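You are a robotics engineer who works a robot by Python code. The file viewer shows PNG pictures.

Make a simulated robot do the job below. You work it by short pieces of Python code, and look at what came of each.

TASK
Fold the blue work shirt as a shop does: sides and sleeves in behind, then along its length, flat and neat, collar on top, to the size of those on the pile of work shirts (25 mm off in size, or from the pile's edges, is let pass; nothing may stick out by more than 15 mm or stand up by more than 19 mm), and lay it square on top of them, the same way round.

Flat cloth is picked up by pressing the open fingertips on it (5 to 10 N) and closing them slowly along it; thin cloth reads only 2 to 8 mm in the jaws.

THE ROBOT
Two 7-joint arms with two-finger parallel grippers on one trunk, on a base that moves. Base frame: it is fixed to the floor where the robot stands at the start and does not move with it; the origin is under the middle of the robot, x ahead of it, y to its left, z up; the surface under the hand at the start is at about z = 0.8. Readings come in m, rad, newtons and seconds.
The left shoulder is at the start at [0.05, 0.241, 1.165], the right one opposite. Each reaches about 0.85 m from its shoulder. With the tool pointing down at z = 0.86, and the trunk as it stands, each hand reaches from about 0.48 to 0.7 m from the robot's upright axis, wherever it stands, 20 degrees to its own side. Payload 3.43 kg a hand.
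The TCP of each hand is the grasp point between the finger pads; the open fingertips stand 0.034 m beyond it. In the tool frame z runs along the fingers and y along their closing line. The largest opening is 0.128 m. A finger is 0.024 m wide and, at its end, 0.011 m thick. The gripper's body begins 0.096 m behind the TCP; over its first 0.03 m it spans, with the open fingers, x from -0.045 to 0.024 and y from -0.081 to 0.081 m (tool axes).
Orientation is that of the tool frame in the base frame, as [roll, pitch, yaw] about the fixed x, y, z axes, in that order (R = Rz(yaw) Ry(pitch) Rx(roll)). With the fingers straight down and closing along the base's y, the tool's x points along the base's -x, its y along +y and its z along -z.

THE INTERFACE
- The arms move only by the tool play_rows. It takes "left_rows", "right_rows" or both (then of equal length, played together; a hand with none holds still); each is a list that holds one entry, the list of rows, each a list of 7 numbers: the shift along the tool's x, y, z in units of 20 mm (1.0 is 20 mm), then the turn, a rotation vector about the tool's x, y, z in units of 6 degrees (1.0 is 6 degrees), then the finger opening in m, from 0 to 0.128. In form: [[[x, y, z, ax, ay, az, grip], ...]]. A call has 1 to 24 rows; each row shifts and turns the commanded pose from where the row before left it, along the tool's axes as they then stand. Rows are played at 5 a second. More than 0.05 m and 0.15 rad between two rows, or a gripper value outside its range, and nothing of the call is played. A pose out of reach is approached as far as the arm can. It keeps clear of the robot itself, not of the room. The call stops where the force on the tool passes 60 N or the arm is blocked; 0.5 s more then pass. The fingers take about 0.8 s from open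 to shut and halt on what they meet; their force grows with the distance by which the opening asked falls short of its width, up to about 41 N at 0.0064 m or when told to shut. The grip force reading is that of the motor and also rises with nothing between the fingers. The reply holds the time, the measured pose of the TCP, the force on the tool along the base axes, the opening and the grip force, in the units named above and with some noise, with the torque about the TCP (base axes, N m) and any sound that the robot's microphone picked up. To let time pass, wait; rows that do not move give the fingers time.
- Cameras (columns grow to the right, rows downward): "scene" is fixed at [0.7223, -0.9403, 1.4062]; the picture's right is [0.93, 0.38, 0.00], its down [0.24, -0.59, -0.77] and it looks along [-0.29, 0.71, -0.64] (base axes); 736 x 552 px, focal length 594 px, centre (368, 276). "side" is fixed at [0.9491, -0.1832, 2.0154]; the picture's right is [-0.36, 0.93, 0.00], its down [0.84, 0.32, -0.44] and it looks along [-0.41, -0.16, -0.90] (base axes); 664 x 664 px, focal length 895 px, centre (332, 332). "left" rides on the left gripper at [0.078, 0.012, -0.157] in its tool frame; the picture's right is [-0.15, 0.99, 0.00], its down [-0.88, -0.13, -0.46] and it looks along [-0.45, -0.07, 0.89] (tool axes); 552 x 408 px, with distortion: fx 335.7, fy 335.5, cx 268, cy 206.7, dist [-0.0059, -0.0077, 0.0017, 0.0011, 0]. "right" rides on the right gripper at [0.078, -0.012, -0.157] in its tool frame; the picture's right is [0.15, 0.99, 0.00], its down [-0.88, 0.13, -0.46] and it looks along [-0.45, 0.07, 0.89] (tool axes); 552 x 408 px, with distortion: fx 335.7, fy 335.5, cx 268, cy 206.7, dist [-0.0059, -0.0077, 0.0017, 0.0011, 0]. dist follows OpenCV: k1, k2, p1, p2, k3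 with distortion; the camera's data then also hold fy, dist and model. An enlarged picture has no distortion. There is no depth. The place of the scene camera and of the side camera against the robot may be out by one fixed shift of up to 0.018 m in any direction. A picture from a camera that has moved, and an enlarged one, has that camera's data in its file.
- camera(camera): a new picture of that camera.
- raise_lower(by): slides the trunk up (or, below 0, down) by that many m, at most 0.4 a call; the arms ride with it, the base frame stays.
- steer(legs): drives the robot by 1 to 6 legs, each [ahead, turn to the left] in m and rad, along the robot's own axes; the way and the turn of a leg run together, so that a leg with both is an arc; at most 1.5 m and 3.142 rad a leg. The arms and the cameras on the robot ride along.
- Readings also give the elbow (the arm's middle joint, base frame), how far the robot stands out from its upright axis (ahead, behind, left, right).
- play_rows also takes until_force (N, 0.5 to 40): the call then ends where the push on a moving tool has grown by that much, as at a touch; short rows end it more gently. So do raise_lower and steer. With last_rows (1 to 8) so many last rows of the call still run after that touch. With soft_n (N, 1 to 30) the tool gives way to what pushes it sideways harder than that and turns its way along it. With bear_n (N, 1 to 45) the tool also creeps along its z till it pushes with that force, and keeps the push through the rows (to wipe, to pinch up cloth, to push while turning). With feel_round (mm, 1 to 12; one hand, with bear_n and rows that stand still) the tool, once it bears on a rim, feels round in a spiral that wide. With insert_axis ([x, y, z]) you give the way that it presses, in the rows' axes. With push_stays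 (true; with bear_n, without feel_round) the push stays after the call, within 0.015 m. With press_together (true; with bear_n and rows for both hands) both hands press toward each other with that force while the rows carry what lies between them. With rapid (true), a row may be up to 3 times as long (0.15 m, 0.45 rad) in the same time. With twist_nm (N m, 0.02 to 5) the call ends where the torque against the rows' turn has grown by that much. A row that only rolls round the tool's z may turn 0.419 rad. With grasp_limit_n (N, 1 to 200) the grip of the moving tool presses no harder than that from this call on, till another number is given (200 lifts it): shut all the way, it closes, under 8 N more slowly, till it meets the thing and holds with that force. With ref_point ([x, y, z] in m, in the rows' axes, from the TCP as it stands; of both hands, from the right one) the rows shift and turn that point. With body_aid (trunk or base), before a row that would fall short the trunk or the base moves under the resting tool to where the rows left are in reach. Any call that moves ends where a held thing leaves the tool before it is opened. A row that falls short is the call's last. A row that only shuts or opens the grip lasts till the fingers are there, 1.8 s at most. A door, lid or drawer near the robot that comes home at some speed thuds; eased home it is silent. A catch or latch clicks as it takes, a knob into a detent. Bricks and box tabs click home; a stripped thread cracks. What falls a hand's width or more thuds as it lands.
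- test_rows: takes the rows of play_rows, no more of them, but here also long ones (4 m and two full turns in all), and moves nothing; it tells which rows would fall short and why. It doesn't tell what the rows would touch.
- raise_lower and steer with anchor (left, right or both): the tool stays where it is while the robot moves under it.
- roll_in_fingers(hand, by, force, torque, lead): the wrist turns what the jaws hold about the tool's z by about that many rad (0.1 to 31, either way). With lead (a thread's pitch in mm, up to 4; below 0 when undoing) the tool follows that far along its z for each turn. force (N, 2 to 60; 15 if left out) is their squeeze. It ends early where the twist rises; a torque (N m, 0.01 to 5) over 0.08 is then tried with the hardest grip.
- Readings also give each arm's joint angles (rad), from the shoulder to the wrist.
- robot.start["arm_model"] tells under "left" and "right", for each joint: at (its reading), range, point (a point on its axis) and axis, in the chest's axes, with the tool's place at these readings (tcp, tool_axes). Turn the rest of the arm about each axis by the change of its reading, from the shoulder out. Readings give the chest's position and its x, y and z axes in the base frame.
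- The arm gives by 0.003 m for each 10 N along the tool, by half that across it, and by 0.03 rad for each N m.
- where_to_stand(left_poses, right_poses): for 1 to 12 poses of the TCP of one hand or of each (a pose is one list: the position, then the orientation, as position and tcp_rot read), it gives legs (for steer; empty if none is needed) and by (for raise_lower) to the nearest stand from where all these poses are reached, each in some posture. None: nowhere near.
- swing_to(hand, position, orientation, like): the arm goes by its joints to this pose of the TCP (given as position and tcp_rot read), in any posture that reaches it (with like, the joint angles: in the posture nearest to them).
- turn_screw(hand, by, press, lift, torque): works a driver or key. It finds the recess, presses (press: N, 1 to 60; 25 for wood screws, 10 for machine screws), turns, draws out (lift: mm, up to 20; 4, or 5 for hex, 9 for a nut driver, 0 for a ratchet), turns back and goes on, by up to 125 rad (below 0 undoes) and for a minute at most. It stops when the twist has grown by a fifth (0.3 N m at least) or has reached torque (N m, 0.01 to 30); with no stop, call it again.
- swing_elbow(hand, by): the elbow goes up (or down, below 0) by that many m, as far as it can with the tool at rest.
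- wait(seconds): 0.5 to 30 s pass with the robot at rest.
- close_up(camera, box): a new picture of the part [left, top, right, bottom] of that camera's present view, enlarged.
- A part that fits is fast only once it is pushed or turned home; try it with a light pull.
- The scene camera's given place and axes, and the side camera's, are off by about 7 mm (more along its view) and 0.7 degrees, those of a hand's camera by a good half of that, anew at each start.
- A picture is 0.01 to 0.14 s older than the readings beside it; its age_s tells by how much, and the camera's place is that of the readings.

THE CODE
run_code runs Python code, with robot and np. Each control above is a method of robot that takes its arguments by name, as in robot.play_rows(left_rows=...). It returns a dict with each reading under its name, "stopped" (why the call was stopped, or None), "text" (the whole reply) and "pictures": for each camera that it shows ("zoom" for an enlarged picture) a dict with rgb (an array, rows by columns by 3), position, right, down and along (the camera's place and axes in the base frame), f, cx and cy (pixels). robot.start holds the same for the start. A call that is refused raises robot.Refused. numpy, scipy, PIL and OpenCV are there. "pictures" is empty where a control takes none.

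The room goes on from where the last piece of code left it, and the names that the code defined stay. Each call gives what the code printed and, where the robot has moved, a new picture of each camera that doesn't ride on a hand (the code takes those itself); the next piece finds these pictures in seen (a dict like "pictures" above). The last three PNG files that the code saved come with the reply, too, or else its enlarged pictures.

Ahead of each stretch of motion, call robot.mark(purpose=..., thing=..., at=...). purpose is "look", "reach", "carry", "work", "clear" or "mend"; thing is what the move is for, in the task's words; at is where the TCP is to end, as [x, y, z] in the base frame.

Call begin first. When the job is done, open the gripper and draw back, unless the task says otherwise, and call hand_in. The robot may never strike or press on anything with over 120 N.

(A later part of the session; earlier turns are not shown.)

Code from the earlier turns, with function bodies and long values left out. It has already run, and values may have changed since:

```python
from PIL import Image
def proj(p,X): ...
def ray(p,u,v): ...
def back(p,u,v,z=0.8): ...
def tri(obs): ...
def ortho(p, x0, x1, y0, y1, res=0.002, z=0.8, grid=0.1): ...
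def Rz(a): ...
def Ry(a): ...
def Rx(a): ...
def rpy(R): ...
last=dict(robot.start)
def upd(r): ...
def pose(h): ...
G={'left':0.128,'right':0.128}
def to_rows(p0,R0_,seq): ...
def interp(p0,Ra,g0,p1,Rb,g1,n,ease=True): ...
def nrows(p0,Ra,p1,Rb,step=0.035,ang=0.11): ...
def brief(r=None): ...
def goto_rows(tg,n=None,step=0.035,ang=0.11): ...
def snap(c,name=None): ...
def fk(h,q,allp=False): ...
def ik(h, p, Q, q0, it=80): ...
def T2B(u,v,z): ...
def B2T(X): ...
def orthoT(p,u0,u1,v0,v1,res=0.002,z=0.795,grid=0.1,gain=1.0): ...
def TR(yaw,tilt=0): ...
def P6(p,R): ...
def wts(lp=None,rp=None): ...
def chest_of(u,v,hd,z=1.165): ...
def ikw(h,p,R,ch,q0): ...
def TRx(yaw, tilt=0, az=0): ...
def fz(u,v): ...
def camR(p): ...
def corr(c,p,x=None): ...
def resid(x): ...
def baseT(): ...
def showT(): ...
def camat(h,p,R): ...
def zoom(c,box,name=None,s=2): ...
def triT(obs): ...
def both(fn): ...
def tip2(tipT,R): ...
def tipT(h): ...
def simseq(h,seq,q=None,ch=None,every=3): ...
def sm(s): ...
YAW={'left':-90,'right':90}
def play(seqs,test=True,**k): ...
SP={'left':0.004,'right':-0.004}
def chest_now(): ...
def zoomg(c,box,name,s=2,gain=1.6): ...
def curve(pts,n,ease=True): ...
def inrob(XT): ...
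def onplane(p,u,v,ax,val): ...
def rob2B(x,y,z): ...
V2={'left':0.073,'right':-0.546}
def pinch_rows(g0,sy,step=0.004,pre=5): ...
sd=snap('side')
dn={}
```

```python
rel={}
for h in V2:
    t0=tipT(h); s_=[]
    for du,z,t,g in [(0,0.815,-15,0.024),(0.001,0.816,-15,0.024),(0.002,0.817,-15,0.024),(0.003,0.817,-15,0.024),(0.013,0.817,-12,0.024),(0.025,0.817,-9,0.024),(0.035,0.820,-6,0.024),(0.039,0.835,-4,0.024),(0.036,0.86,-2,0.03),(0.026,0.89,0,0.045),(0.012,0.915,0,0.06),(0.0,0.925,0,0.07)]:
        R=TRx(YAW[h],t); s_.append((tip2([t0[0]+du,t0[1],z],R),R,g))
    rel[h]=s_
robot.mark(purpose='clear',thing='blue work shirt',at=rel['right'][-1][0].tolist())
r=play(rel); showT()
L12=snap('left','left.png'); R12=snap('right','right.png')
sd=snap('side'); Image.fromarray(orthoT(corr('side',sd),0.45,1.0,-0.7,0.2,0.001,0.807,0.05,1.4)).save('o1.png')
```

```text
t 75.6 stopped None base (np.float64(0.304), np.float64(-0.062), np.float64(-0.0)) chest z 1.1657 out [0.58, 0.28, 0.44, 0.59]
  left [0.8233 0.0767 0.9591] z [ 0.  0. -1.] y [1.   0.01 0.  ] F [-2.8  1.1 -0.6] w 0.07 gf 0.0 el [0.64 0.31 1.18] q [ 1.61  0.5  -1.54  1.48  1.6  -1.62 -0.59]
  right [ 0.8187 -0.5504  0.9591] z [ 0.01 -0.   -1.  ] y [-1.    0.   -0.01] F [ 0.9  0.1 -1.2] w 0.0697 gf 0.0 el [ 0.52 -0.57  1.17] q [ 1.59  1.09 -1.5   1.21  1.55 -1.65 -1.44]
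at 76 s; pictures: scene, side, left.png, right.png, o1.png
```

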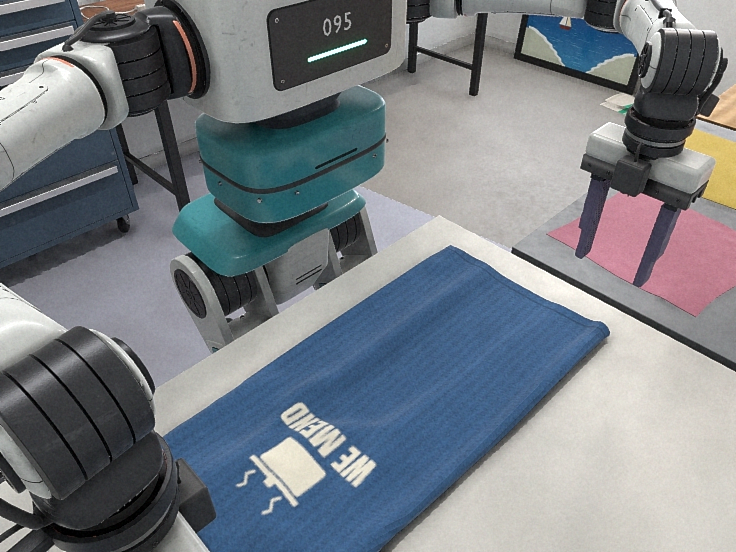

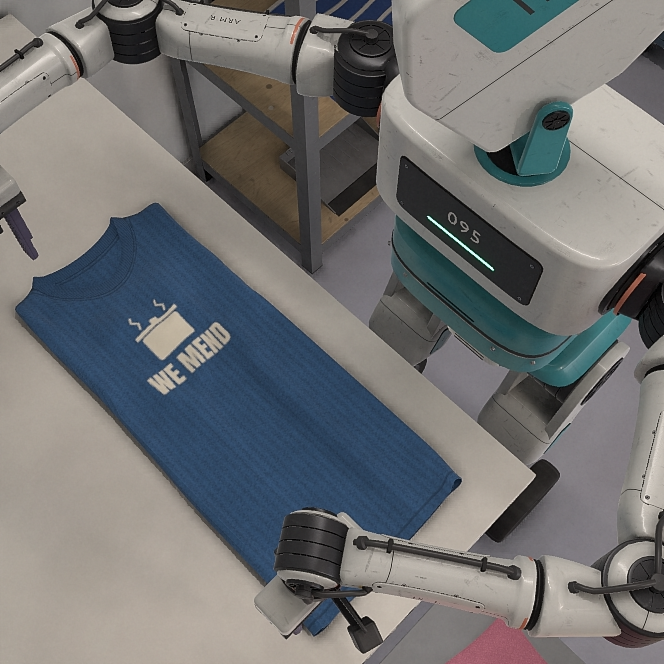

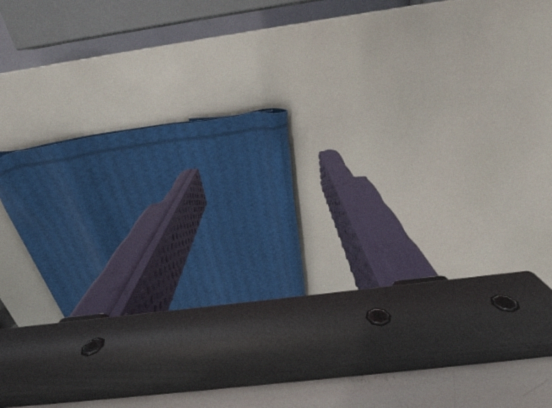

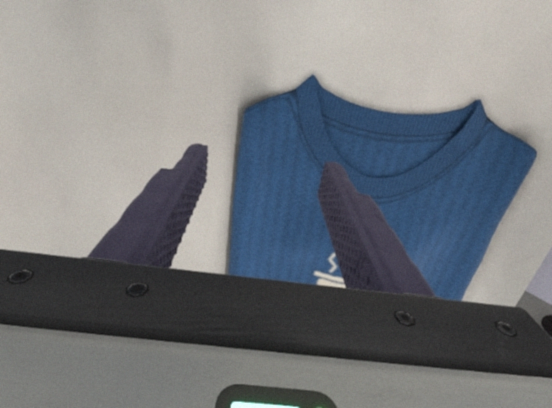

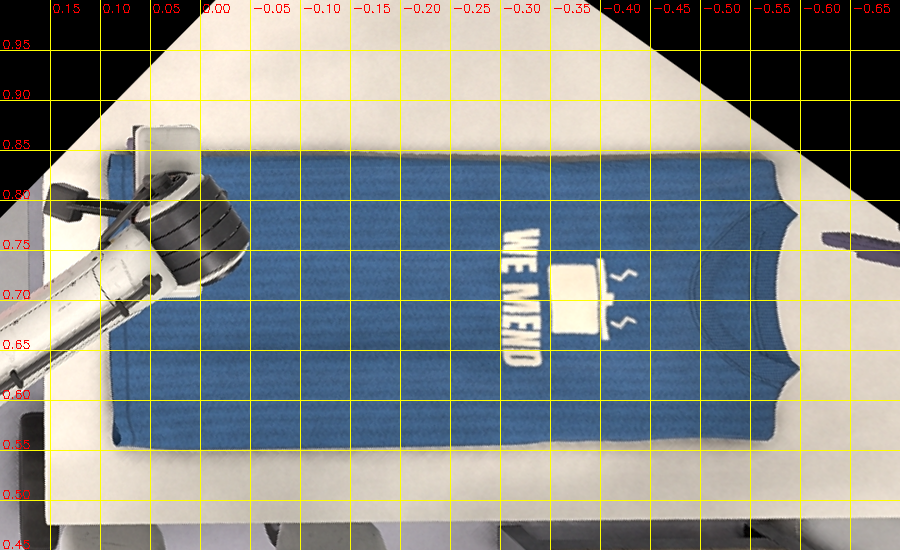

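```python
for uv,z in [((313,74),0.804),((478,100),0.808),((245,108),0.808),((537,151),0.808)]: print(uv,B2T(back(corr('right',R12),*uv,z)).round(4))
for uv,z in [((287,110),0.806),((190,119),0.802),((0,153),0.808)]: print(uv,B2T(back(corr('left',L12),*uv,z)).round(4))
def b3pose(h,c,ang,z,tilt=0,az=0,half=0.129):
    # c: centre (u,v); ang: 0 = hands in line along u, -90 = side by side
    d=Rz(ang)@np.array([1,0,0])*(half if h=='right' else -half)
    R=TRx((180 if h=='right' else 0)+ang,tilt,az)
    return tip2([c[0]+d[0],c[1]+d[1],z],R),R,0.0
for cz in (1.165,1.225):
  print('chest',cz)
  for h in V2:
    p,R=pose(h); t=b3pose(h,(0.699,-0.234),0,0.88)
    s_=interp(p,R,0,t[0],t[1],0,10)+[b3pose(h,(0.699,-0.234),0,z) for z in (0.81,0.9,1.0,1.1,1.165)]+[b3pose(h,(0.699-0.0*s,-0.234+0.064*s),-90*s,1.165) for s in (0.25,0.5,0.75,1)]
    q=np.array(last[h+'_joint angles']); ch=chest_of(0.304,-0.062,0,cz)
    q=simseq(h,s_[:10],q,ch,every=20); q=simseq(h,s_[10:],q,ch,every=2)
    ch=chest_of(0.15,-0.062,0,cz)
    s_=[b3pose(h,(u,-0.17),-90,z,t) for u,z,t in [(0.545,1.165,0),(0.47,1.10,0),(0.46,1.0,0),(0.55,0.93,-5),(0.65,0.85,-8),(0.72,0.82,-10)]]
    q=simseq(h,s_,q,ch,every=1)
```

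```text
(313, 74) [ 0.7835 -0.6018  0.804 ]
(478, 100) [ 0.6344 -0.6019  0.808 ]
(245, 108) [ 0.839  -0.5653  0.808 ]
(537, 151) [ 0.559  -0.5654  0.808 ]
(287, 110) [0.8466 0.091  0.806 ]
(190, 119) [0.7581 0.0943 0.802 ]
(0, 153) [0.5743 0.0896 0.808 ]
chest 1.165
left 0 [0.807 0.057 0.956] [ 1.61  0.48 -1.54  1.52  1.6  -1.62 -0.42] 0.0 el [0.64 0.3  1.18]
left 9 [ 0.57  -0.234  0.914] [ 1.55 -0.34 -1.6   1.54  1.55 -1.54  1.87] 0.0 el [0.64 0.06 1.16]
left 0 [ 0.57  -0.234  0.844] [ 1.44 -0.34 -1.75  1.5   1.46 -1.43  1.86] 0.0001 el [0.64 0.06 1.12]
left 2 [ 0.57  -0.234  1.034] [ 1.74 -0.35 -1.36  1.48  1.72 -1.73  1.86] 0.0 el [0.63 0.05 1.22]
left 4 [ 0.57  -0.234  1.199] [ 2.16 -0.38 -1.19  1.12  2.02 -1.91  1.68] 0.0001 el [0.58 0.05 1.33]
left 6 [ 0.608 -0.111  1.199] [ 2.01 -0.   -1.13  1.52  2.03 -1.99  0.94] 0.0 el [0.63 0.16 1.31]
left 8 [ 0.699 -0.041  1.199] [ 2.03  0.2  -1.28  1.41  1.99 -1.99 -0.2 ] 0.0 el [0.63 0.22 1.31]
left 0 [ 0.545 -0.041  1.199] [ 2.03  0.2  -1.28  1.41  1.99 -1.99 -0.2 ] 0.0 el [0.47 0.22 1.31]
left 1 [ 0.47  -0.041  1.134] [ 1.95  0.28 -1.28  1.83  2.04 -1.84  0.09] 0.0 el [0.48 0.25 1.28]
left 2 [ 0.46  -0.041  1.034] [ 1.79  0.31 -1.42  2.03  1.86 -1.67  0.17] 0.0 el [0.49 0.26 1.23]
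left 3 [ 0.553 -0.041  0.964] [ 1.63  0.3  -1.54  1.69  1.72 -1.63 -0.17] 0.0 el [0.5  0.25 1.18]
left 4 [ 0.655 -0.041  0.884] [ 1.5   0.13 -1.61  1.13  1.64 -1.57 -0.58] 0.0001 el [0.51 0.2  1.14]
left 5 [ 0.726 -0.041  0.853] [ 1.44 -0.3  -1.62  0.13  1.64 -1.59 -1.14] 0.0013 el [0.49 0.07 1.12]
right 0 [ 0.819 -0.53   0.956] [ 1.59  1.07 -1.5   1.25  1.55 -1.65 -1.49] 0.0 el [ 0.52 -0.57  1.17]
right 9 [ 0.828 -0.234  0.914] [ 1.52  0.58 -1.54  1.47  1.53 -1.57 -2.25] 0.0 el [ 0.62 -0.46  1.15]
right 0 [ 0.828 -0.234  0.844] [ 1.41  0.56 -1.6   1.43  1.45 -1.44 -2.26] 0.0001 el [ 0.62 -0.45  1.12]
right 2 [ 0.828 -0.234  1.034] [ 1.71  0.55 -1.45  1.41  1.66 -1.78 -2.26] 0.0003 el [ 0.63 -0.45  1.21]
right 4 [ 0.828 -0.234  1.199] [ 2.08  0.38 -1.54  1.04  1.88 -1.99 -2.41] 0.0001 el [ 0.61 -0.4   1.31]
right 6 [ 0.79  -0.293  1.199] [ 2.14  0.61 -1.6   1.28  1.95 -1.98 -1.61] 0.0 el [ 0.58 -0.46  1.31]
right 8 [ 0.699 -0.299  1.199] [ 2.29  0.81 -1.64  1.67  2.13 -1.95 -0.61] 0.0 el [ 0.53 -0.51  1.31]
right 0 [ 0.545 -0.299  1.199] [ 2.29  0.81 -1.64  1.67  2.13 -1.95 -0.61] 0.0 el [ 0.37 -0.51  1.31]
right 1 [ 0.47  -0.299  1.134] [ 2.28  1.01 -1.64  2.1   2.18 -1.83 -0.42] 0.0 el [ 0.34 -0.55  1.28]
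right 2 [ 0.46  -0.299  1.034] [ 2.12  1.11 -1.76  2.32  1.96 -1.63 -0.37] 0.0 el [ 0.34 -0.57  1.24]
right 3 [ 0.553 -0.299  0.964] [ 1.9   0.92 -1.87  1.95  1.82 -1.52 -0.58] 0.0 el [ 0.39 -0.54  1.23]
right 4 [ 0.655 -0.299  0.884] [ 1.69  0.66 -1.91  1.41  1.8  -1.43 -0.86] 0.0001 el [ 0.46 -0.48  1.19]
right 5 [ 0.726 -0.299  0.853] [ 1.56  0.39 -1.89  0.85  1.86 -1.48 -1.15] 0.0003 el [ 0.49 -0.4   1.16]
chest 1.225
left 0 [0.807 0.057 0.956] [ 1.52  0.48 -1.6   1.52  1.52 -1.52 -0.42] 0.0001 el [0.64 0.3  1.21]
left 9 [ 0.57  -0.234  0.914] [ 1.35 -0.33 -1.65  1.51  1.36 -1.55  1.85] 0.0 el [0.63 0.06 1.16]
left 0 [ 0.57  -0.234  0.844] [ 1.24 -0.34 -1.78  1.42  1.27 -1.43  1.81] 0.0001 el [0.62 0.06 1.13]
left 2 [ 0.57  -0.234  1.034] [ 1.54 -0.35 -1.41  1.53  1.53 -1.75  1.87] 0.0003 el [0.64 0.05 1.22]
left 4 [ 0.57  -0.234  1.199] [ 1.95 -0.38 -1.18  1.29  1.86 -1.89  1.79] 0.0 el [0.61 0.05 1.34]
left 6 [ 0.608 -0.111  1.199] [ 1.81 -0.01 -1.11  1.67  1.88 -1.99  1.02] 0.0 el [0.65 0.16 1.31]
left 8 [ 0.699 -0.041  1.199] [ 1.82  0.22 -1.2   1.57  1.84 -1.99 -0.11] 0.0 el [0.65 0.23 1.31]
left 0 [ 0.545 -0.041  1.199] [ 1.82  0.22 -1.2   1.57  1.84 -1.99 -0.11] 0.0 el [0.5  0.23 1.31]
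left 1 [ 0.47  -0.041  1.134] [ 1.72  0.27 -1.23  1.94  1.85 -1.87  0.17] 0.0 el [0.5  0.24 1.28]
left 2 [ 0.46  -0.041  1.034] [ 1.55  0.3  -1.39  2.08  1.63 -1.73  0.21] 0.0 el [0.5  0.25 1.22]
left 3 [ 0.553 -0.041  0.964] [ 1.42  0.29 -1.48  1.69  1.52 -1.65 -0.18] 0.0 el [0.5  0.25 1.18]
left 4 [ 0.655 -0.041  0.884] [ 1.33  0.11 -1.54  1.07  1.47 -1.55 -0.61] 0.0003 el [0.5  0.19 1.15]
left 5 [ 0.726 -0.041  0.853] [ 1.33 -0.35 -1.53  0.05  1.51 -1.48 -1.2 ] 0.0087 el [0.48 0.05 1.16]
right 0 [ 0.819 -0.53   0.956] [ 1.48  1.07 -1.53  1.25  1.54 -1.51 -1.49] 0.0001 el [ 0.52 -0.57  1.21]
right 9 [ 0.828 -0.234  0.914] [ 1.43  0.56 -1.6   1.44  1.47 -1.45 -2.26] 0.0 el [ 0.62 -0.45  1.19]
right 0 [ 0.828 -0.234  0.844] [ 1.32  0.52 -1.65  1.36  1.4  -1.33 -2.28] 0.0001 el [ 0.62 -0.44  1.15]
right 2 [ 0.828 -0.234  1.034] [ 1.62  0.57 -1.51  1.46  1.61 -1.67 -2.25] 0.0002 el [ 0.62 -0.45  1.24]
right 4 [ 0.828 -0.234  1.199] [ 1.89  0.46 -1.41  1.22  1.75 -1.95 -2.32] 0.0001 el [ 0.62 -0.42  1.32]
right 6 [ 0.79  -0.293  1.199] [ 1.92  0.68 -1.42  1.44  1.81 -1.97 -1.53] 0.0002 el [ 0.59 -0.48  1.32]
right 8 [ 0.699 -0.299  1.199] [ 2.01  0.88 -1.43  1.83  1.99 -1.94 -0.52] 0.0 el [ 0.55 -0.53  1.32]
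right 0 [ 0.545 -0.299  1.199] [ 2.01  0.88 -1.43  1.83  1.99 -1.94 -0.52] 0.0 el [ 0.39 -0.53  1.32]
right 1 [ 0.47  -0.299  1.134] [ 1.95  1.06 -1.44  2.22  2.01 -1.81 -0.35] 0.0 el [ 0.35 -0.56  1.29]
right 2 [ 0.46  -0.299  1.034] [ 1.75  1.14 -1.58  2.38  1.73 -1.62 -0.33] 0.0 el [ 0.35 -0.58  1.25]
right 3 [ 0.553 -0.299  0.964] [ 1.59  0.94 -1.68  1.95  1.62 -1.53 -0.56] 0.0 el [ 0.4  -0.54  1.23]
right 4 [ 0.655 -0.299  0.884] [ 1.45  0.65 -1.72  1.36  1.61 -1.44 -0.87] 0.0001 el [ 0.46 -0.48  1.19]
right 5 [ 0.726 -0.299  0.853] [ 1.38  0.35 -1.71  0.73  1.66 -1.46 -1.19] 0.0 el [ 0.49 -0.39  1.17]
at 76 s; pictures: none, as the robot has not moved
```

```python
VF=-0.234
tg={'left':(T2B(0.570,VF,0.875),TR(0),0.07),'right':(T2B(0.826,VF,0.875),TR(180),0.07)}
seqs={}
for h in tg:
    p,R=pose(h); s_=interp(p,R,0.07,*tg[h],17)
    z0,z1=p[2],tg[h][0][2]
    seqs[h]=[(np.r_[q[:2],z0+(z1-z0)*((i+1)/17)**2],Q,g) for i,(q,Q,g) in enumerate(s_)]
robot.mark(purpose='reach',thing='blue work shirt',at=tg['right'][0].tolist())
r=play(seqs); showT()
L13=snap('left','left.png'); R13=snap('right','right.png')
Image.fromarray(np.vstack([orthoT(corr('right',R13),0.74,0.90,-0.40,-0.08,0.0004,0.808,0.02,1.3),orthoT(corr('left',L13),0.50,0.66,-0.40,-0.08,0.0004,0.808,0.02,1.3)])).save('o1.png')
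```

```text
left hand would fall short: row 17 (row 17: the arm would meet the robot's body; short by 0.012 m and 0.035 rad; no clear posture reaches the last pose from here; it does with the tool turned by [-0.244, 0.105, 0.0] rad about the base axes; with body_aid the robot looks for a place from which the rows are in reach)
Traceback (most recent call last):
  File "code45", line 10, in <module>
    r=play(seqs); showT()
  File "code22", line 18, in play
    if not t.startswith('every'): print(t); raise Exception('short')
                                            ^^^^^^^^^^^^^^^^^^^^^^^^
Exception: short
at 76 s; pictures: scene, side
```

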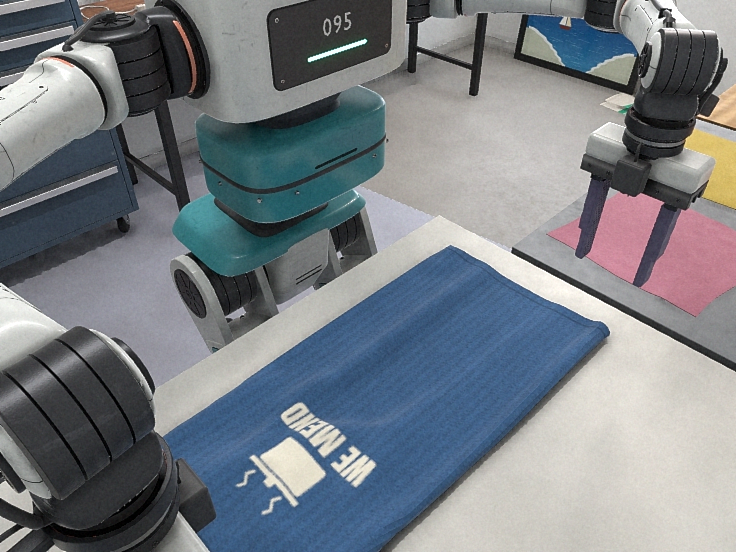

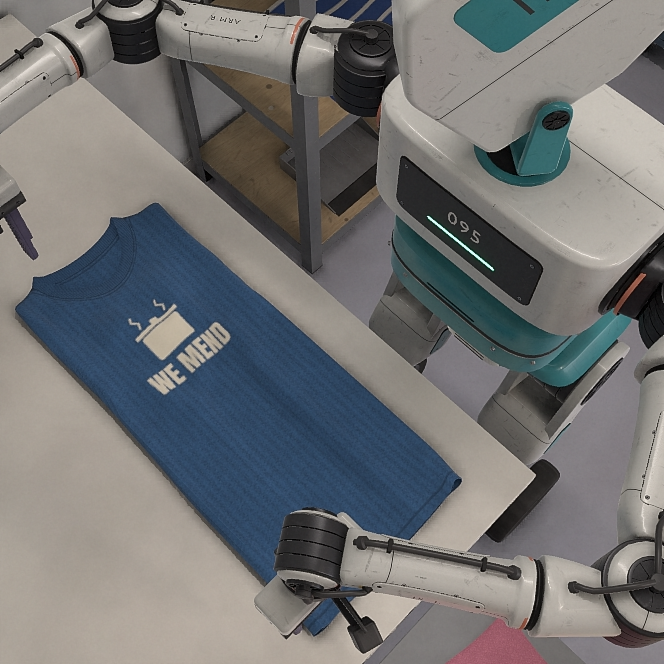

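```python
def asif(seq,st):
    # poses wanted from stand st, expressed for the present stand
    c1,C1=chest_of(*st); c0,C0=chest_of(*baseT())
    M=C0@C1.T
    return [(c0+M@(p-c1),M@R,g) for p,R,g in seq]
def trial(seqs,st=None):
    kw={h+'_rows':[to_rows(*pose(h),asif(s,st) if st else s)] for h,s in seqs.items()}
    return robot.test_rows(**kw)['text']
for st in [(0.304,-0.062,-8),(0.304,-0.062,-13),(0.28,-0.06,-10)]:
    sq={h:[b3pose(h,(0.698,VF),0,z) for z in (0.86,0.803,0.9,1.0,1.1,1.165)]+[b3pose(h,(0.698,VF+0.11*s),-90*s,1.165,12*s) for s in (0.25,0.5,0.75,1)] for h in V2}
    print(st,trial(sq,st))
Image.new('RGB',(8,8)).save('z0.png')
```

```text
(0.304, -0.062, -8) left hand would fall short: row 7, 8, 9, 10 (row 7: the arm would meet the robot's body; short by 0.044 m and 0.227 rad; another posture of the arm reaches the last pose; with body_aid the robot looks for a place from which the rows are in reach)
(0.304, -0.062, -13) left hand would fall short: row 7, 8, 9, 10 (row 7: the arm would meet the robot's body; short by 0.05 m and 0.262 rad; another posture of the arm reaches the last pose; with body_aid the robot looks for a place from which the rows are in reach)
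right hand would fall short: row 6 (row 6: the arm would meet the other arm; short by 0.016 m and 0.0 rad; another posture of the arm reaches the last pose; with body_aid the robot looks for a place from which the rows are in reach)
(0.28, -0.06, -10) right hand would fall short: row 6 (row 6: the arm would meet the other arm; short by 0.042 m and 0.0 rad; another posture of the arm reaches the last pose; with body_aid the robot looks for a place from which the rows are in reach)
at 76 s; pictures: scene, side, z0.png
```

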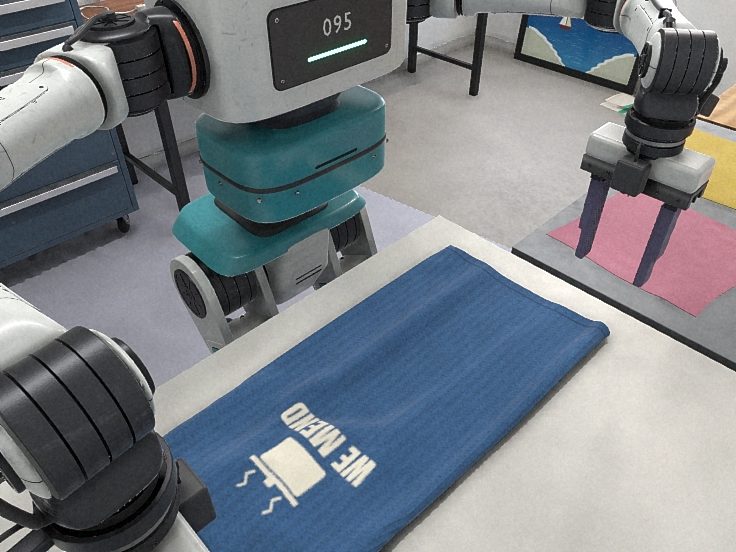

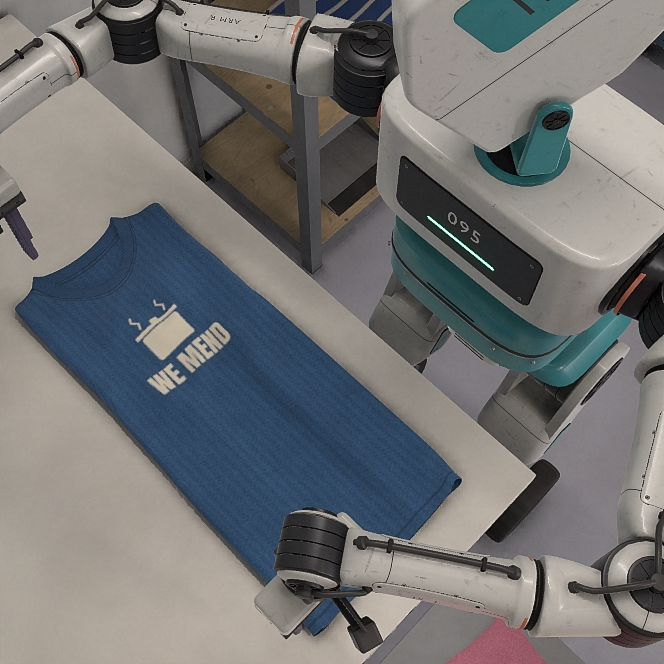

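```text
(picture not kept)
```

```python
def asif(seq,st):
    c1,C1=chest_of(*st); c0,C0=chest_of(*baseT(),last['chest position'][2])
    M=C0@C1.T
    return [(c0+M@(p-c1),M@R,g) for p,R,g in seq]
import re
def short(t): return re.sub(r'; with body_aid[^)]*','',t).replace('\n',' | ')
for st in [(0.304,-0.062,-8,1.228),(0.304,-0.062,-12,1.228),(0.28,-0.06,-8,1.228)]:
  for tl in (0,20,35):
    sq={h:[b3pose(h,(0.698,VF),0,z) for z in (0.86,0.803,0.9,1.0,1.08,1.13,1.16)]+[b3pose(h,(0.698+0.03*s,VF+0.11*s),-90*s,1.16,tl*s,90-90*s) for s in np.arange(1,9)/8] for h in V2}
    print(st,tl,short(trial(sq,st)))
Image.new('RGB',(8,8)).save('z0.png')
```

```text
(0.304, -0.062, -8, 1.228) 0 every row is in reach
(0.304, -0.062, -8, 1.228) 20 every row is in reach
(0.304, -0.062, -8, 1.228) 35 every row is in reach
(0.304, -0.062, -12, 1.228) 0 every row is in reach
(0.304, -0.062, -12, 1.228) 20 every row is in reach
(0.304, -0.062, -12, 1.228) 35 every row is in reach
(0.28, -0.06, -8, 1.228) 0 every row is in reach
(0.28, -0.06, -8, 1.228) 20 every row is in reach
(0.28, -0.06, -8, 1.228) 35 every row is in reach
at 76 s; pictures: scene, side, z0.png
```

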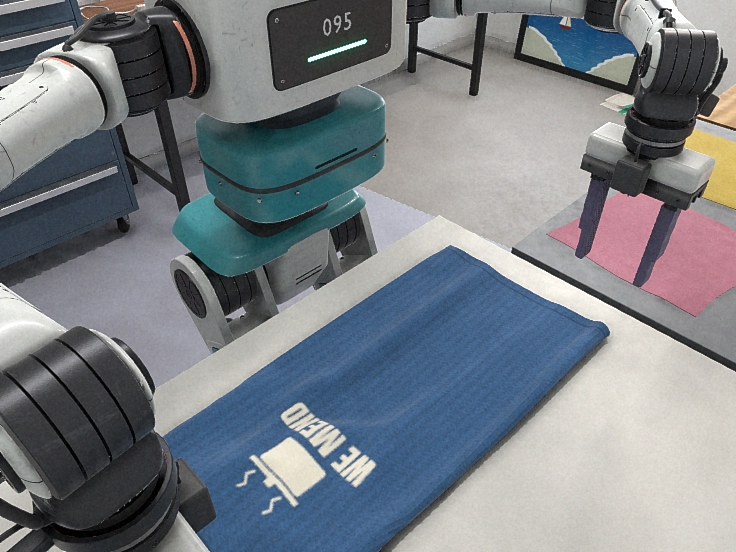

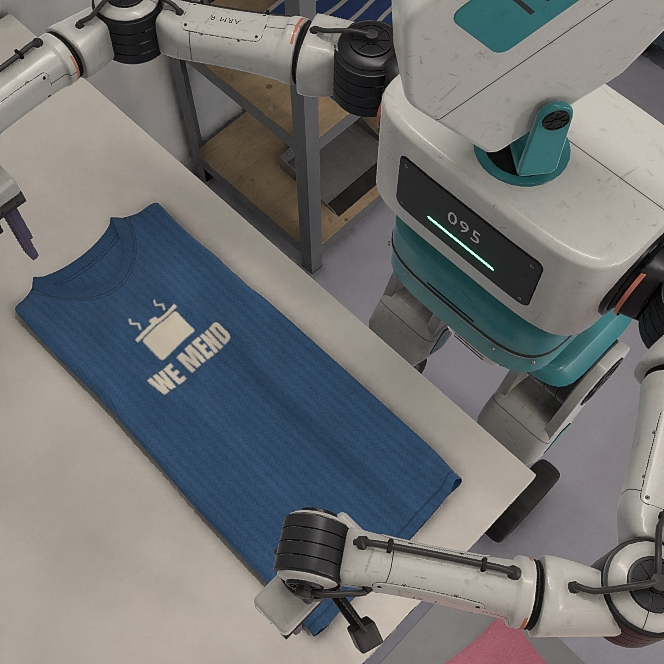

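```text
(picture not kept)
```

```python
robot.mark(purpose='reach',thing='blue work shirt',at=T2B(0.826,VF,0.875).tolist())
r=upd(robot.steer(legs=[[-0.02,-0.16]]))
r=upd(robot.raise_lower(by=0.06))
seqs={}
for h in tg:
    p,R=pose(h); s_=interp(p,R,0.07,*tg[h],17)
    z0,z1=p[2],tg[h][0][2]
    seqs[h]=[(np.r_[q[:2],z0+(z1-z0)*sm((i+1)/17)**1.5],Q,g) for i,(q,Q,g) in enumerate(s_)]
r=play(seqs); showT()
L13=snap('left','left.png'); R13=snap('right','right.png')
Image.fromarray(np.vstack([orthoT(corr('right',R13),0.74,0.90,-0.40,-0.08,0.0004,0.808,0.02,1.3),orthoT(corr('left',L13),0.50,0.66,-0.40,-0.08,0.0004,0.808,0.02,1.3)])).save('o1.png')
```

```text
t 82.2 stopped None base (np.float64(0.285), np.float64(-0.065), np.float64(-9.2)) chest z 1.2253 out [0.66, 0.28, 0.3, 0.36]
  left [ 0.5697 -0.2344  0.8758] z [ 0.  0. -1.] y [-0.  1.  0.] F [-3.1  0.9  0.7] w 0.07 gf 0.0 el [0.65 0.05 1.15] q [ 1.32 -0.17 -1.71  1.55  1.32 -1.47  1.91]
  right [ 0.8254 -0.2332  0.8746] z [-0. -0. -1.] y [ 0. -1.  0.] F [ 0.5 -1.4  0. ] w 0.0697 gf 0.0 el [ 0.59 -0.4   1.16] q [ 1.37  0.23 -1.61  1.07  1.44 -1.41 -2.45]
at 82 s; pictures: scene, side, left.png, right.png, o1.png
```

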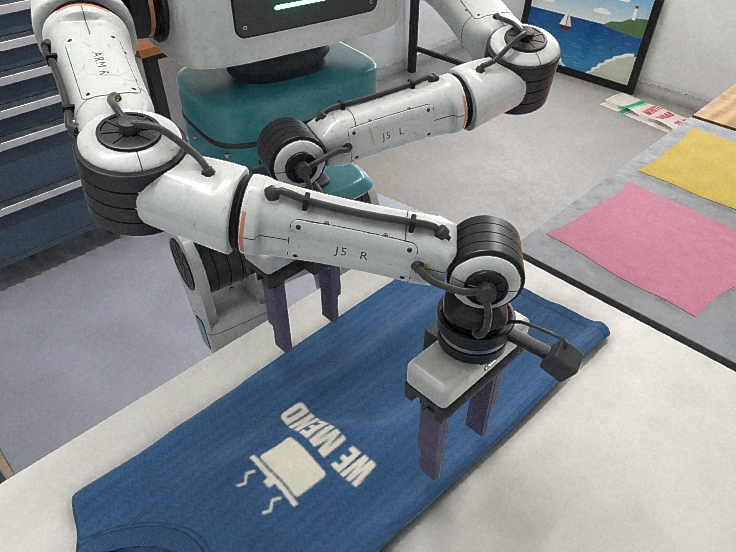

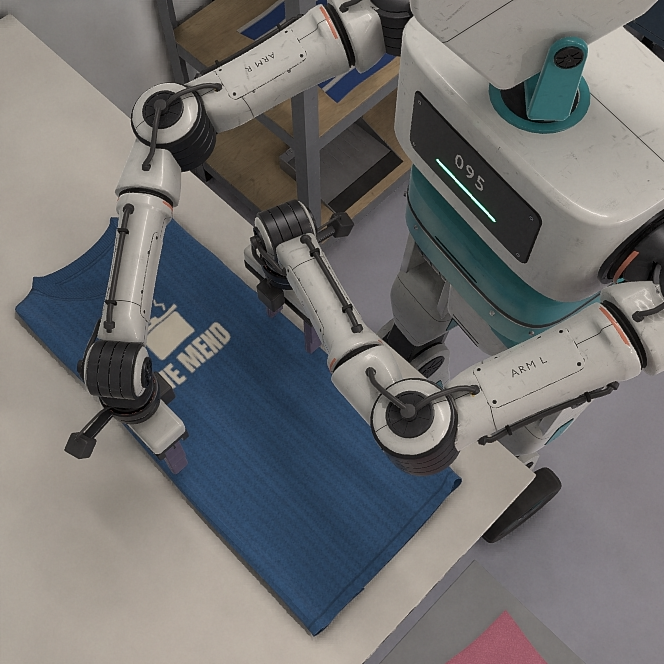

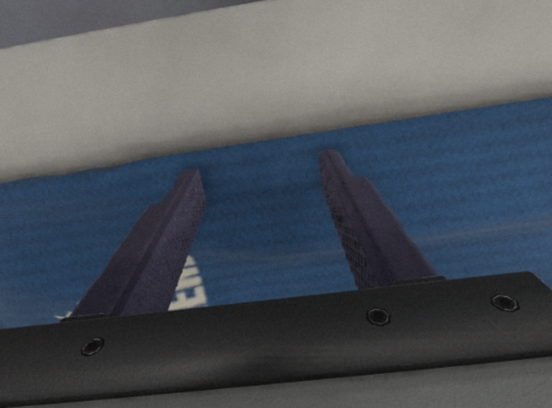

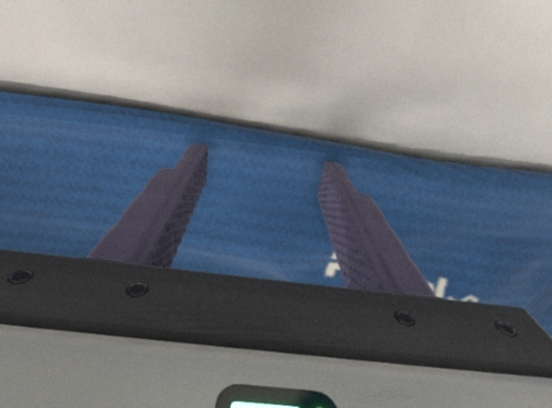

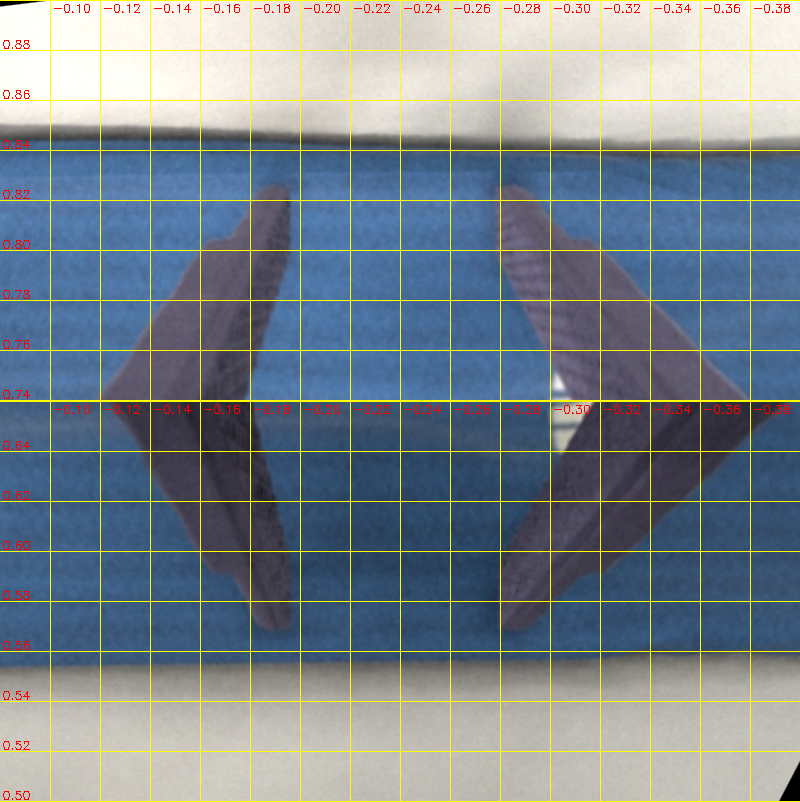

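```python
robot.mark(purpose='reach',thing='blue work shirt',at=T2B(0.823,VF,0.839).tolist())
r=upd(robot.play_rows(**goto_rows({'left':(T2B(0.574,VF,0.843),TR(0),0.07),'right':(T2B(0.823,VF,0.843),TR(180),0.07)},n=4)))
cl=[0.07]*6+[0.063,0.056,0.049,0.042,0.035,0.028,0.021,0.014,0.0,0.0,0.0]
r=upd(robot.play_rows(**both(lambda h:[[0,0,0,0,0,0,g] for g in cl]),bear_n=8)); G['left']=G['right']=0.0; showT()
zoomg('left',[160,90,360,238],'z0.png',gain=1.6); zoomg('right',[170,80,370,228],'z1.png',gain=1.3)
```

```text
t 94.1 stopped None base (np.float64(0.285), np.float64(-0.065), np.float64(-9.2)) chest z 1.2255 out [0.66, 0.28, 0.3, 0.35]
  left [ 0.5742 -0.2342  0.8395] z [ 0. -0. -1.] y [-0.  1. -0.] F [-3.   1.8  8.7] w 0.0086 gf 26.1 el [0.65 0.05 1.13] q [ 1.26 -0.18 -1.78  1.49  1.28 -1.4   1.88]
  right [ 0.8235 -0.2333  0.8384] z [ 0. -0. -1.] y [-0.01 -1.    0.  ] F [-0.4 -1.7  7.6] w 0.0086 gf 23.3 el [ 0.58 -0.4   1.14] q [ 1.3   0.22 -1.61  1.02  1.4  -1.35 -2.47]
at 94 s; pictures: scene, side, z0.png, z1.png
```

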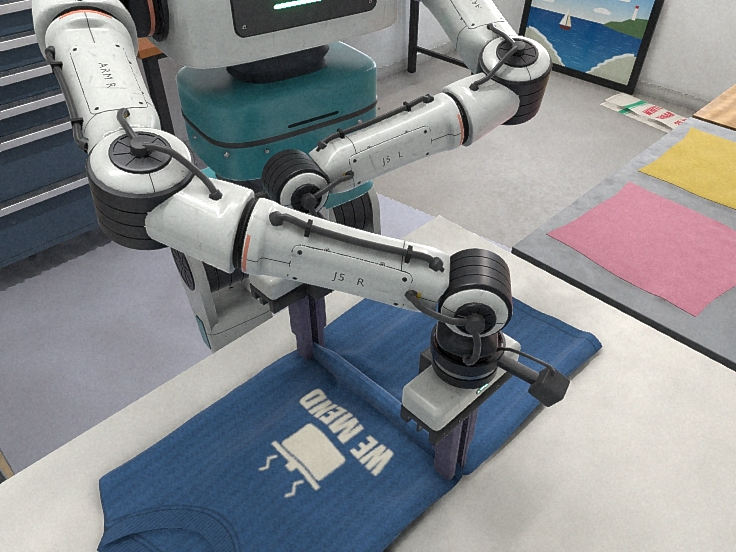

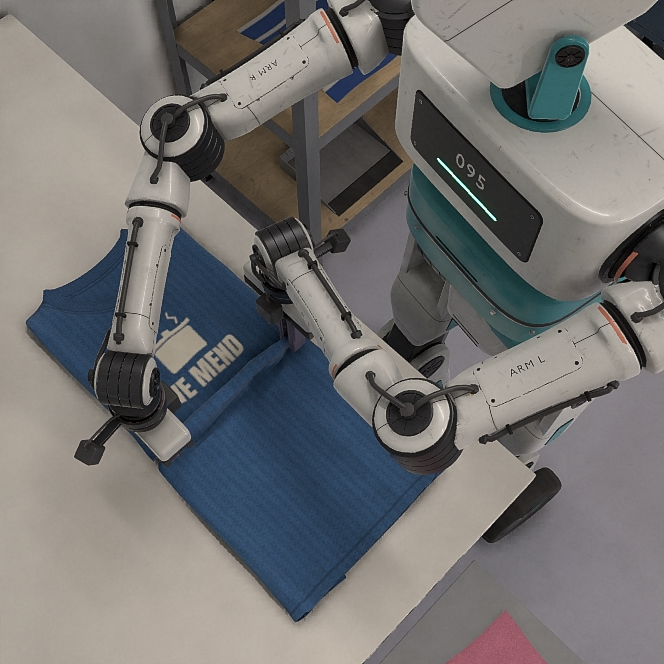

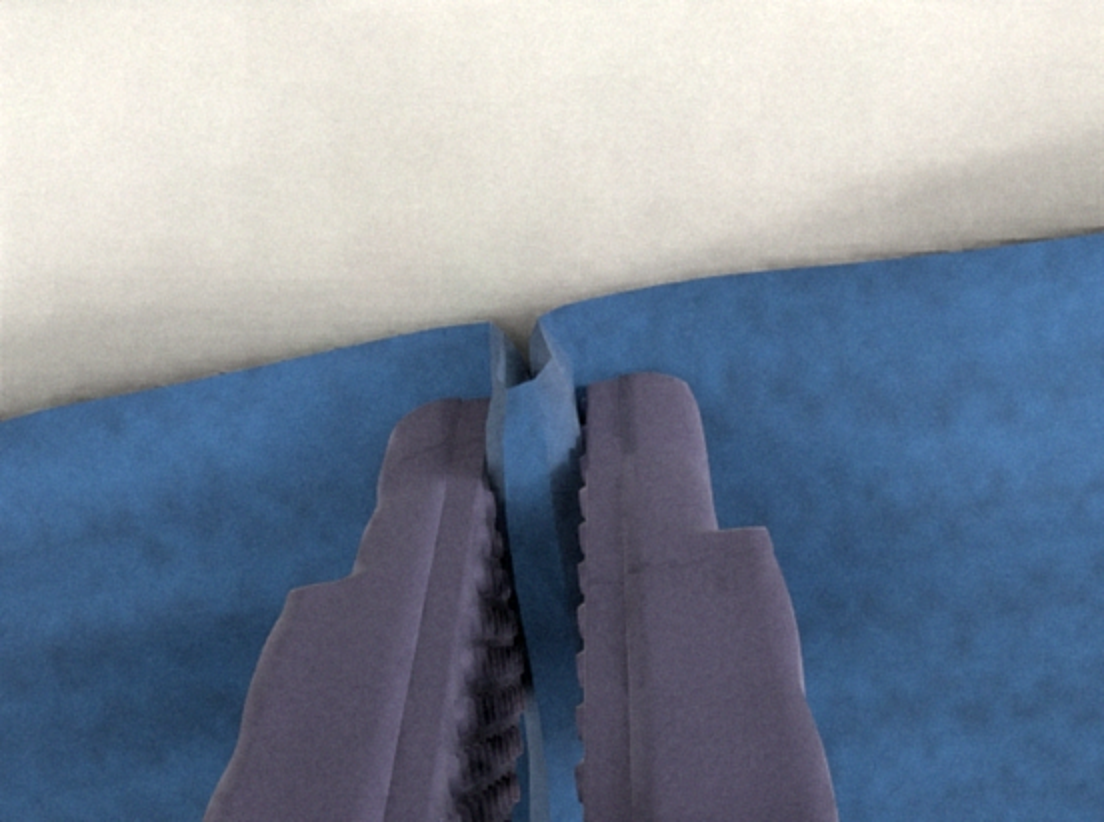

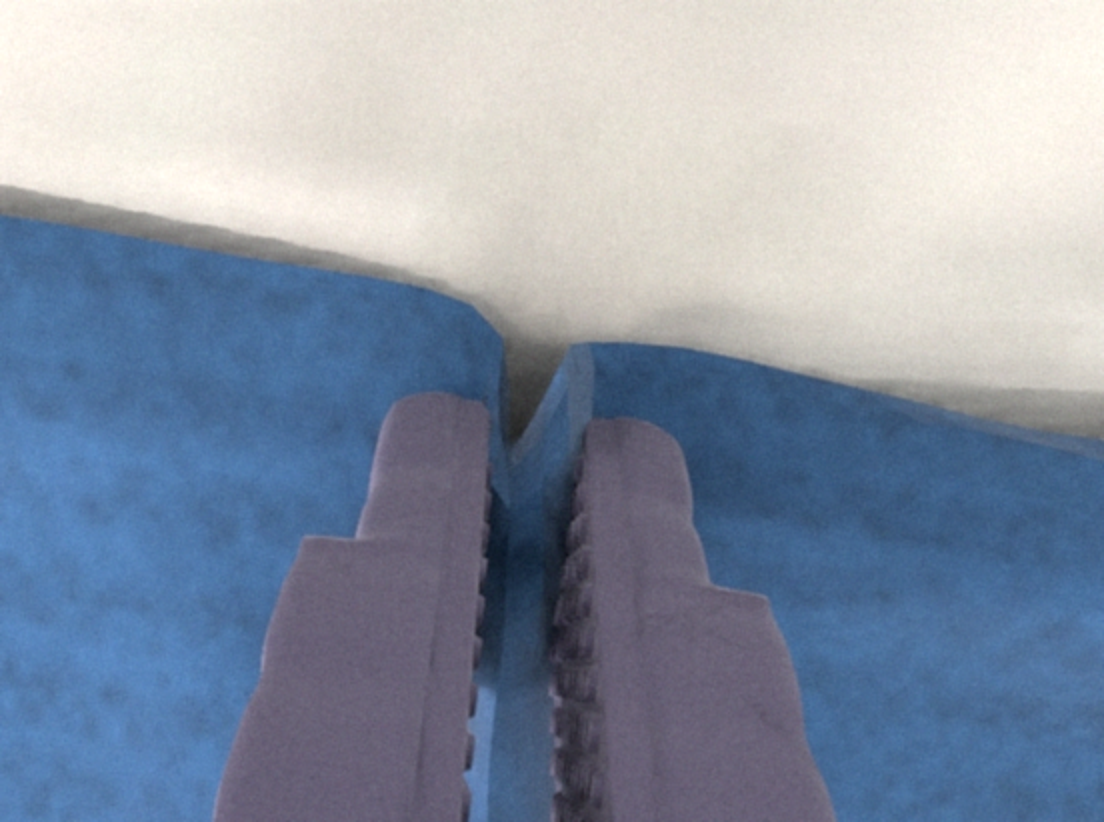

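```python
HALF=0.126; C0=(0.6988,-0.2338)
up={h:[b3pose(h,C0,0,0.805+(1.158-0.805)*sm(i/22),half=0.1247+0.0015*min(1,i/5)) for i in range(1,23)] for h in V2}
robot.mark(purpose='work',thing='blue work shirt',at=up['right'][-1][0].tolist())
r=play(up); showT()
L14=snap('left','left.png'); R14=snap('right','right.png')
```

```text
t 99.4 stopped None base (np.float64(0.285), np.float64(-0.065), np.float64(-9.2)) chest z 1.2253 out [0.66, 0.28, 0.3, 0.34]
  left [ 0.5738 -0.2332  1.1882] z [-0.  0. -1.] y [-0.  1.  0.] F [-2.4  2.7 -1.4] w 0.0076 gf 22.0 el [0.63 0.05 1.36] q [ 2.02 -0.18 -1.36  1.4   1.99 -1.76  1.82]
  right [ 0.8256 -0.2356  1.1874] z [-0.01 -0.   -1.  ] y [ 0. -1.  0.] F [-1.2  0.2 -0.6] w 0.0086 gf 24.1 el [ 0.58 -0.38  1.32] q [ 1.87  0.15 -1.4   0.87  1.67 -1.93 -2.54]
at 100 s; pictures: scene, side, left.png, right.png
```

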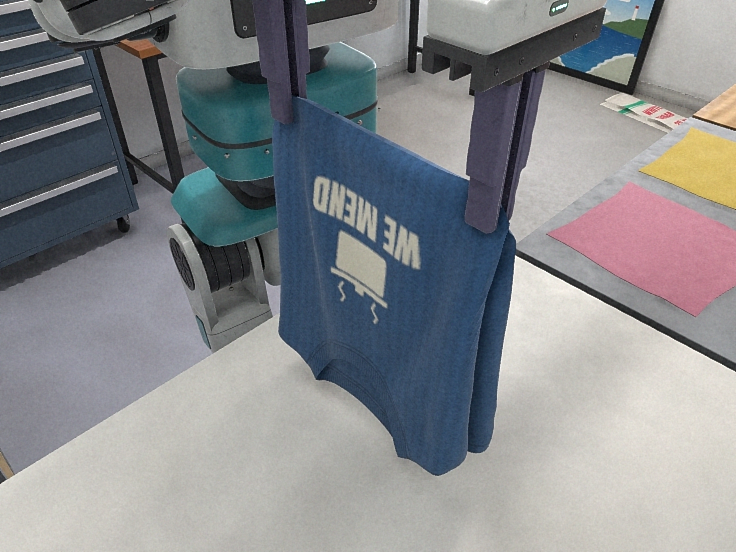

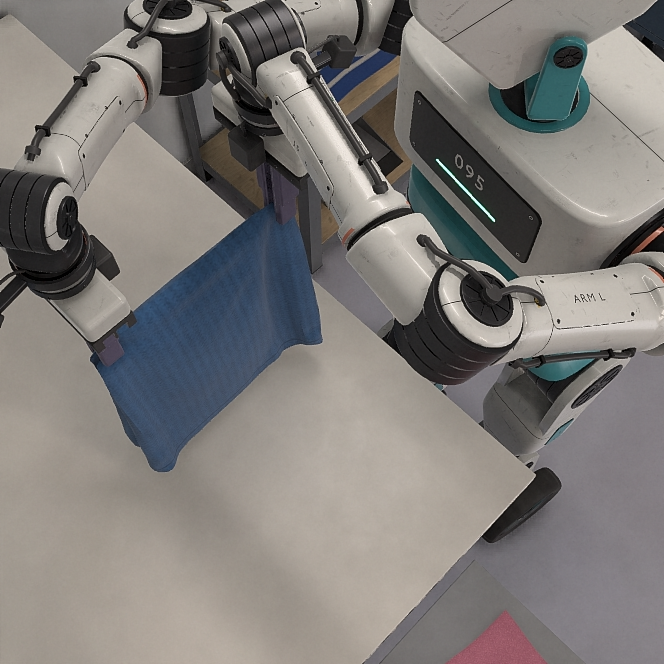

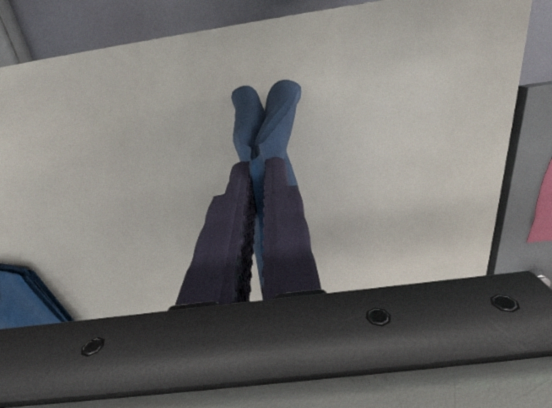

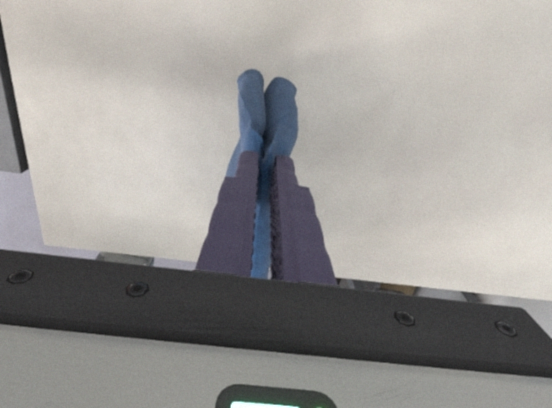

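```python
HALF=0.1262
rot={h:[b3pose(h,(C0[0]-0.03*s,C0[1]+0.054*s),-90*s,1.158+0.008*min(1,4*s),12*s,90-90*s,HALF) for s in sm(np.arange(1,21)/20)] for h in V2}
print(short(trial(rot)))
st=(0.157,-0.044,-9.2,1.225)
lay=[(0.54,1.166,12),(0.47,1.15,10),(0.44,1.09,8),(0.435,1.02,6),(0.45,0.99,4),(0.55,0.92,0),(0.65,0.85,-5),(0.715,0.825,-8),(0.755,0.825,3)]
sq={h:[b3pose(h,(u,-0.16),-90,z,t,0,HALF) for u,z,t in lay] for h in V2}
print(short(trial({h:[rot[h][i] for i in (3,7,11,15,19)]+asif(sq[h],st) for h in V2})))
for h in V2:
    q=simseq(h,rot[h],every=30); simseq(h,sq[h],q,chest_of(*st),every=2)
```

```text
every row is in reach
every row is in reach
left 0 [ 0.572 -0.228  1.193] [ 2.02 -0.17 -1.34  1.41  2.   -1.77  1.79] 0.0001 el [0.63 0.06 1.36]
left 19 [ 0.662 -0.054  1.199] [ 1.85  0.37 -1.17  1.91  1.79 -1.98  0.18] 0.0001 el [0.67 0.22 1.31]
left 0 [ 0.533 -0.034  1.199] [ 1.85  0.38 -1.16  1.91  1.79 -1.99  0.18] 0.0 el [0.54 0.24 1.31]
left 2 [ 0.435 -0.034  1.124] [ 1.76  0.33 -1.21  2.24  1.86 -1.85  0.55] 0.0001 el [0.55 0.22 1.29]
left 4 [ 0.448 -0.034  1.024] [ 1.54  0.4  -1.42  2.28  1.58 -1.73  0.47] 0.0 el [0.55 0.24 1.22]
left 6 [ 0.653 -0.034  0.884] [ 1.33  0.38 -1.54  1.4   1.44 -1.5  -0.39] 0.0001 el [0.54 0.23 1.15]
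left 8 [ 0.753 -0.034  0.859] [ 1.33  0.23 -1.58  0.97  1.37 -1.36 -0.64] 0.0 el [0.55 0.19 1.15]
right 0 [ 0.824 -0.237  1.193] [ 1.87  0.16 -1.39  0.88  1.67 -1.93 -2.49] 0.0001 el [ 0.58 -0.38  1.32]
right 19 [ 0.662 -0.306  1.199] [ 1.94  0.8  -1.31  1.95  1.84 -1.84 -0.52] 0.0001 el [ 0.47 -0.55  1.31]
right 0 [ 0.533 -0.286  1.199] [ 1.94  0.79 -1.32  1.94  1.84 -1.84 -0.51] 0.0 el [ 0.35 -0.53  1.31]
right 2 [ 0.435 -0.286  1.124] [ 1.86  0.98 -1.32  2.36  1.91 -1.75 -0.3 ] 0.0001 el [ 0.31 -0.56  1.28]
right 4 [ 0.448 -0.286  1.024] [ 1.64  0.98 -1.5   2.37  1.62 -1.61 -0.33] 0.0 el [ 0.32 -0.56  1.24]
right 6 [ 0.653 -0.286  0.884] [ 1.4   0.45 -1.63  1.26  1.52 -1.46 -0.92] 0.0 el [ 0.43 -0.45  1.17]
right 8 [ 0.753 -0.286  0.859] [ 1.37  0.17 -1.64  0.69  1.5  -1.3  -1.2 ] 0.0001 el [ 0.46 -0.37  1.16]
at 100 s; pictures: scene, side
```

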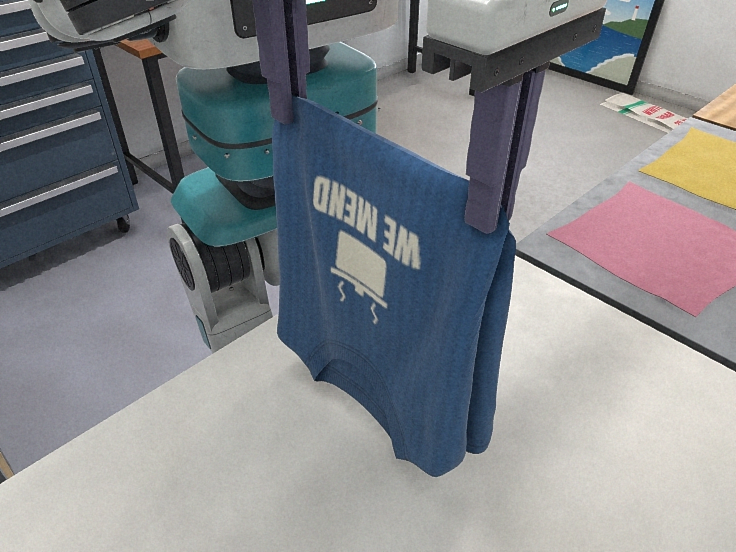

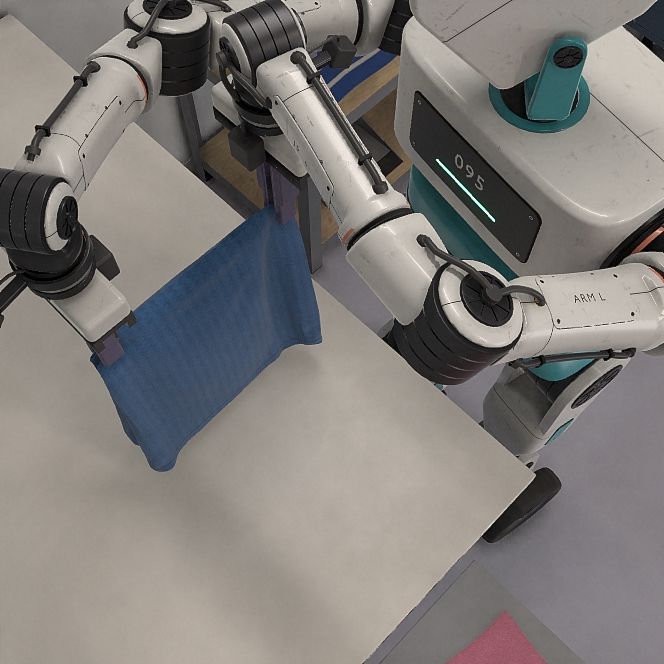

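```python
robot.mark(purpose='work',thing='blue work shirt',at=T2B(0.533,-0.286,1.199).tolist())
r=play(rot)
r=upd(robot.steer(legs=[[-0.13,0]])); showT()
L15=snap('left','left.png'); R15=snap('right','right.png')
```

```text
t 106.4 stopped None base (np.float64(0.157), np.float64(-0.04), np.float64(-9.2)) chest z 1.2263 out [0.46, 0.28, 0.41, 0.52]
  left [ 0.533  -0.0334  1.1991] z [ 0.21 -0.   -0.98] y [0.98 0.   0.21] F [-2.6  0.5  0.3] w 0.0074 gf 20.7 el [0.52 0.26 1.36] q [ 2.05  0.43 -1.4   1.91  1.91 -1.78  0.12]
  right [ 0.5333 -0.2856  1.1988] z [ 0.21  0.   -0.98] y [-0.98  0.   -0.21] F [0.1 0.1 0.8] w 0.0079 gf 21.1 el [ 0.33 -0.53  1.34] q [ 2.11  0.82 -1.52  1.96  1.9  -1.72 -0.56]
at 107 s; pictures: scene, side, left.png, right.png
```

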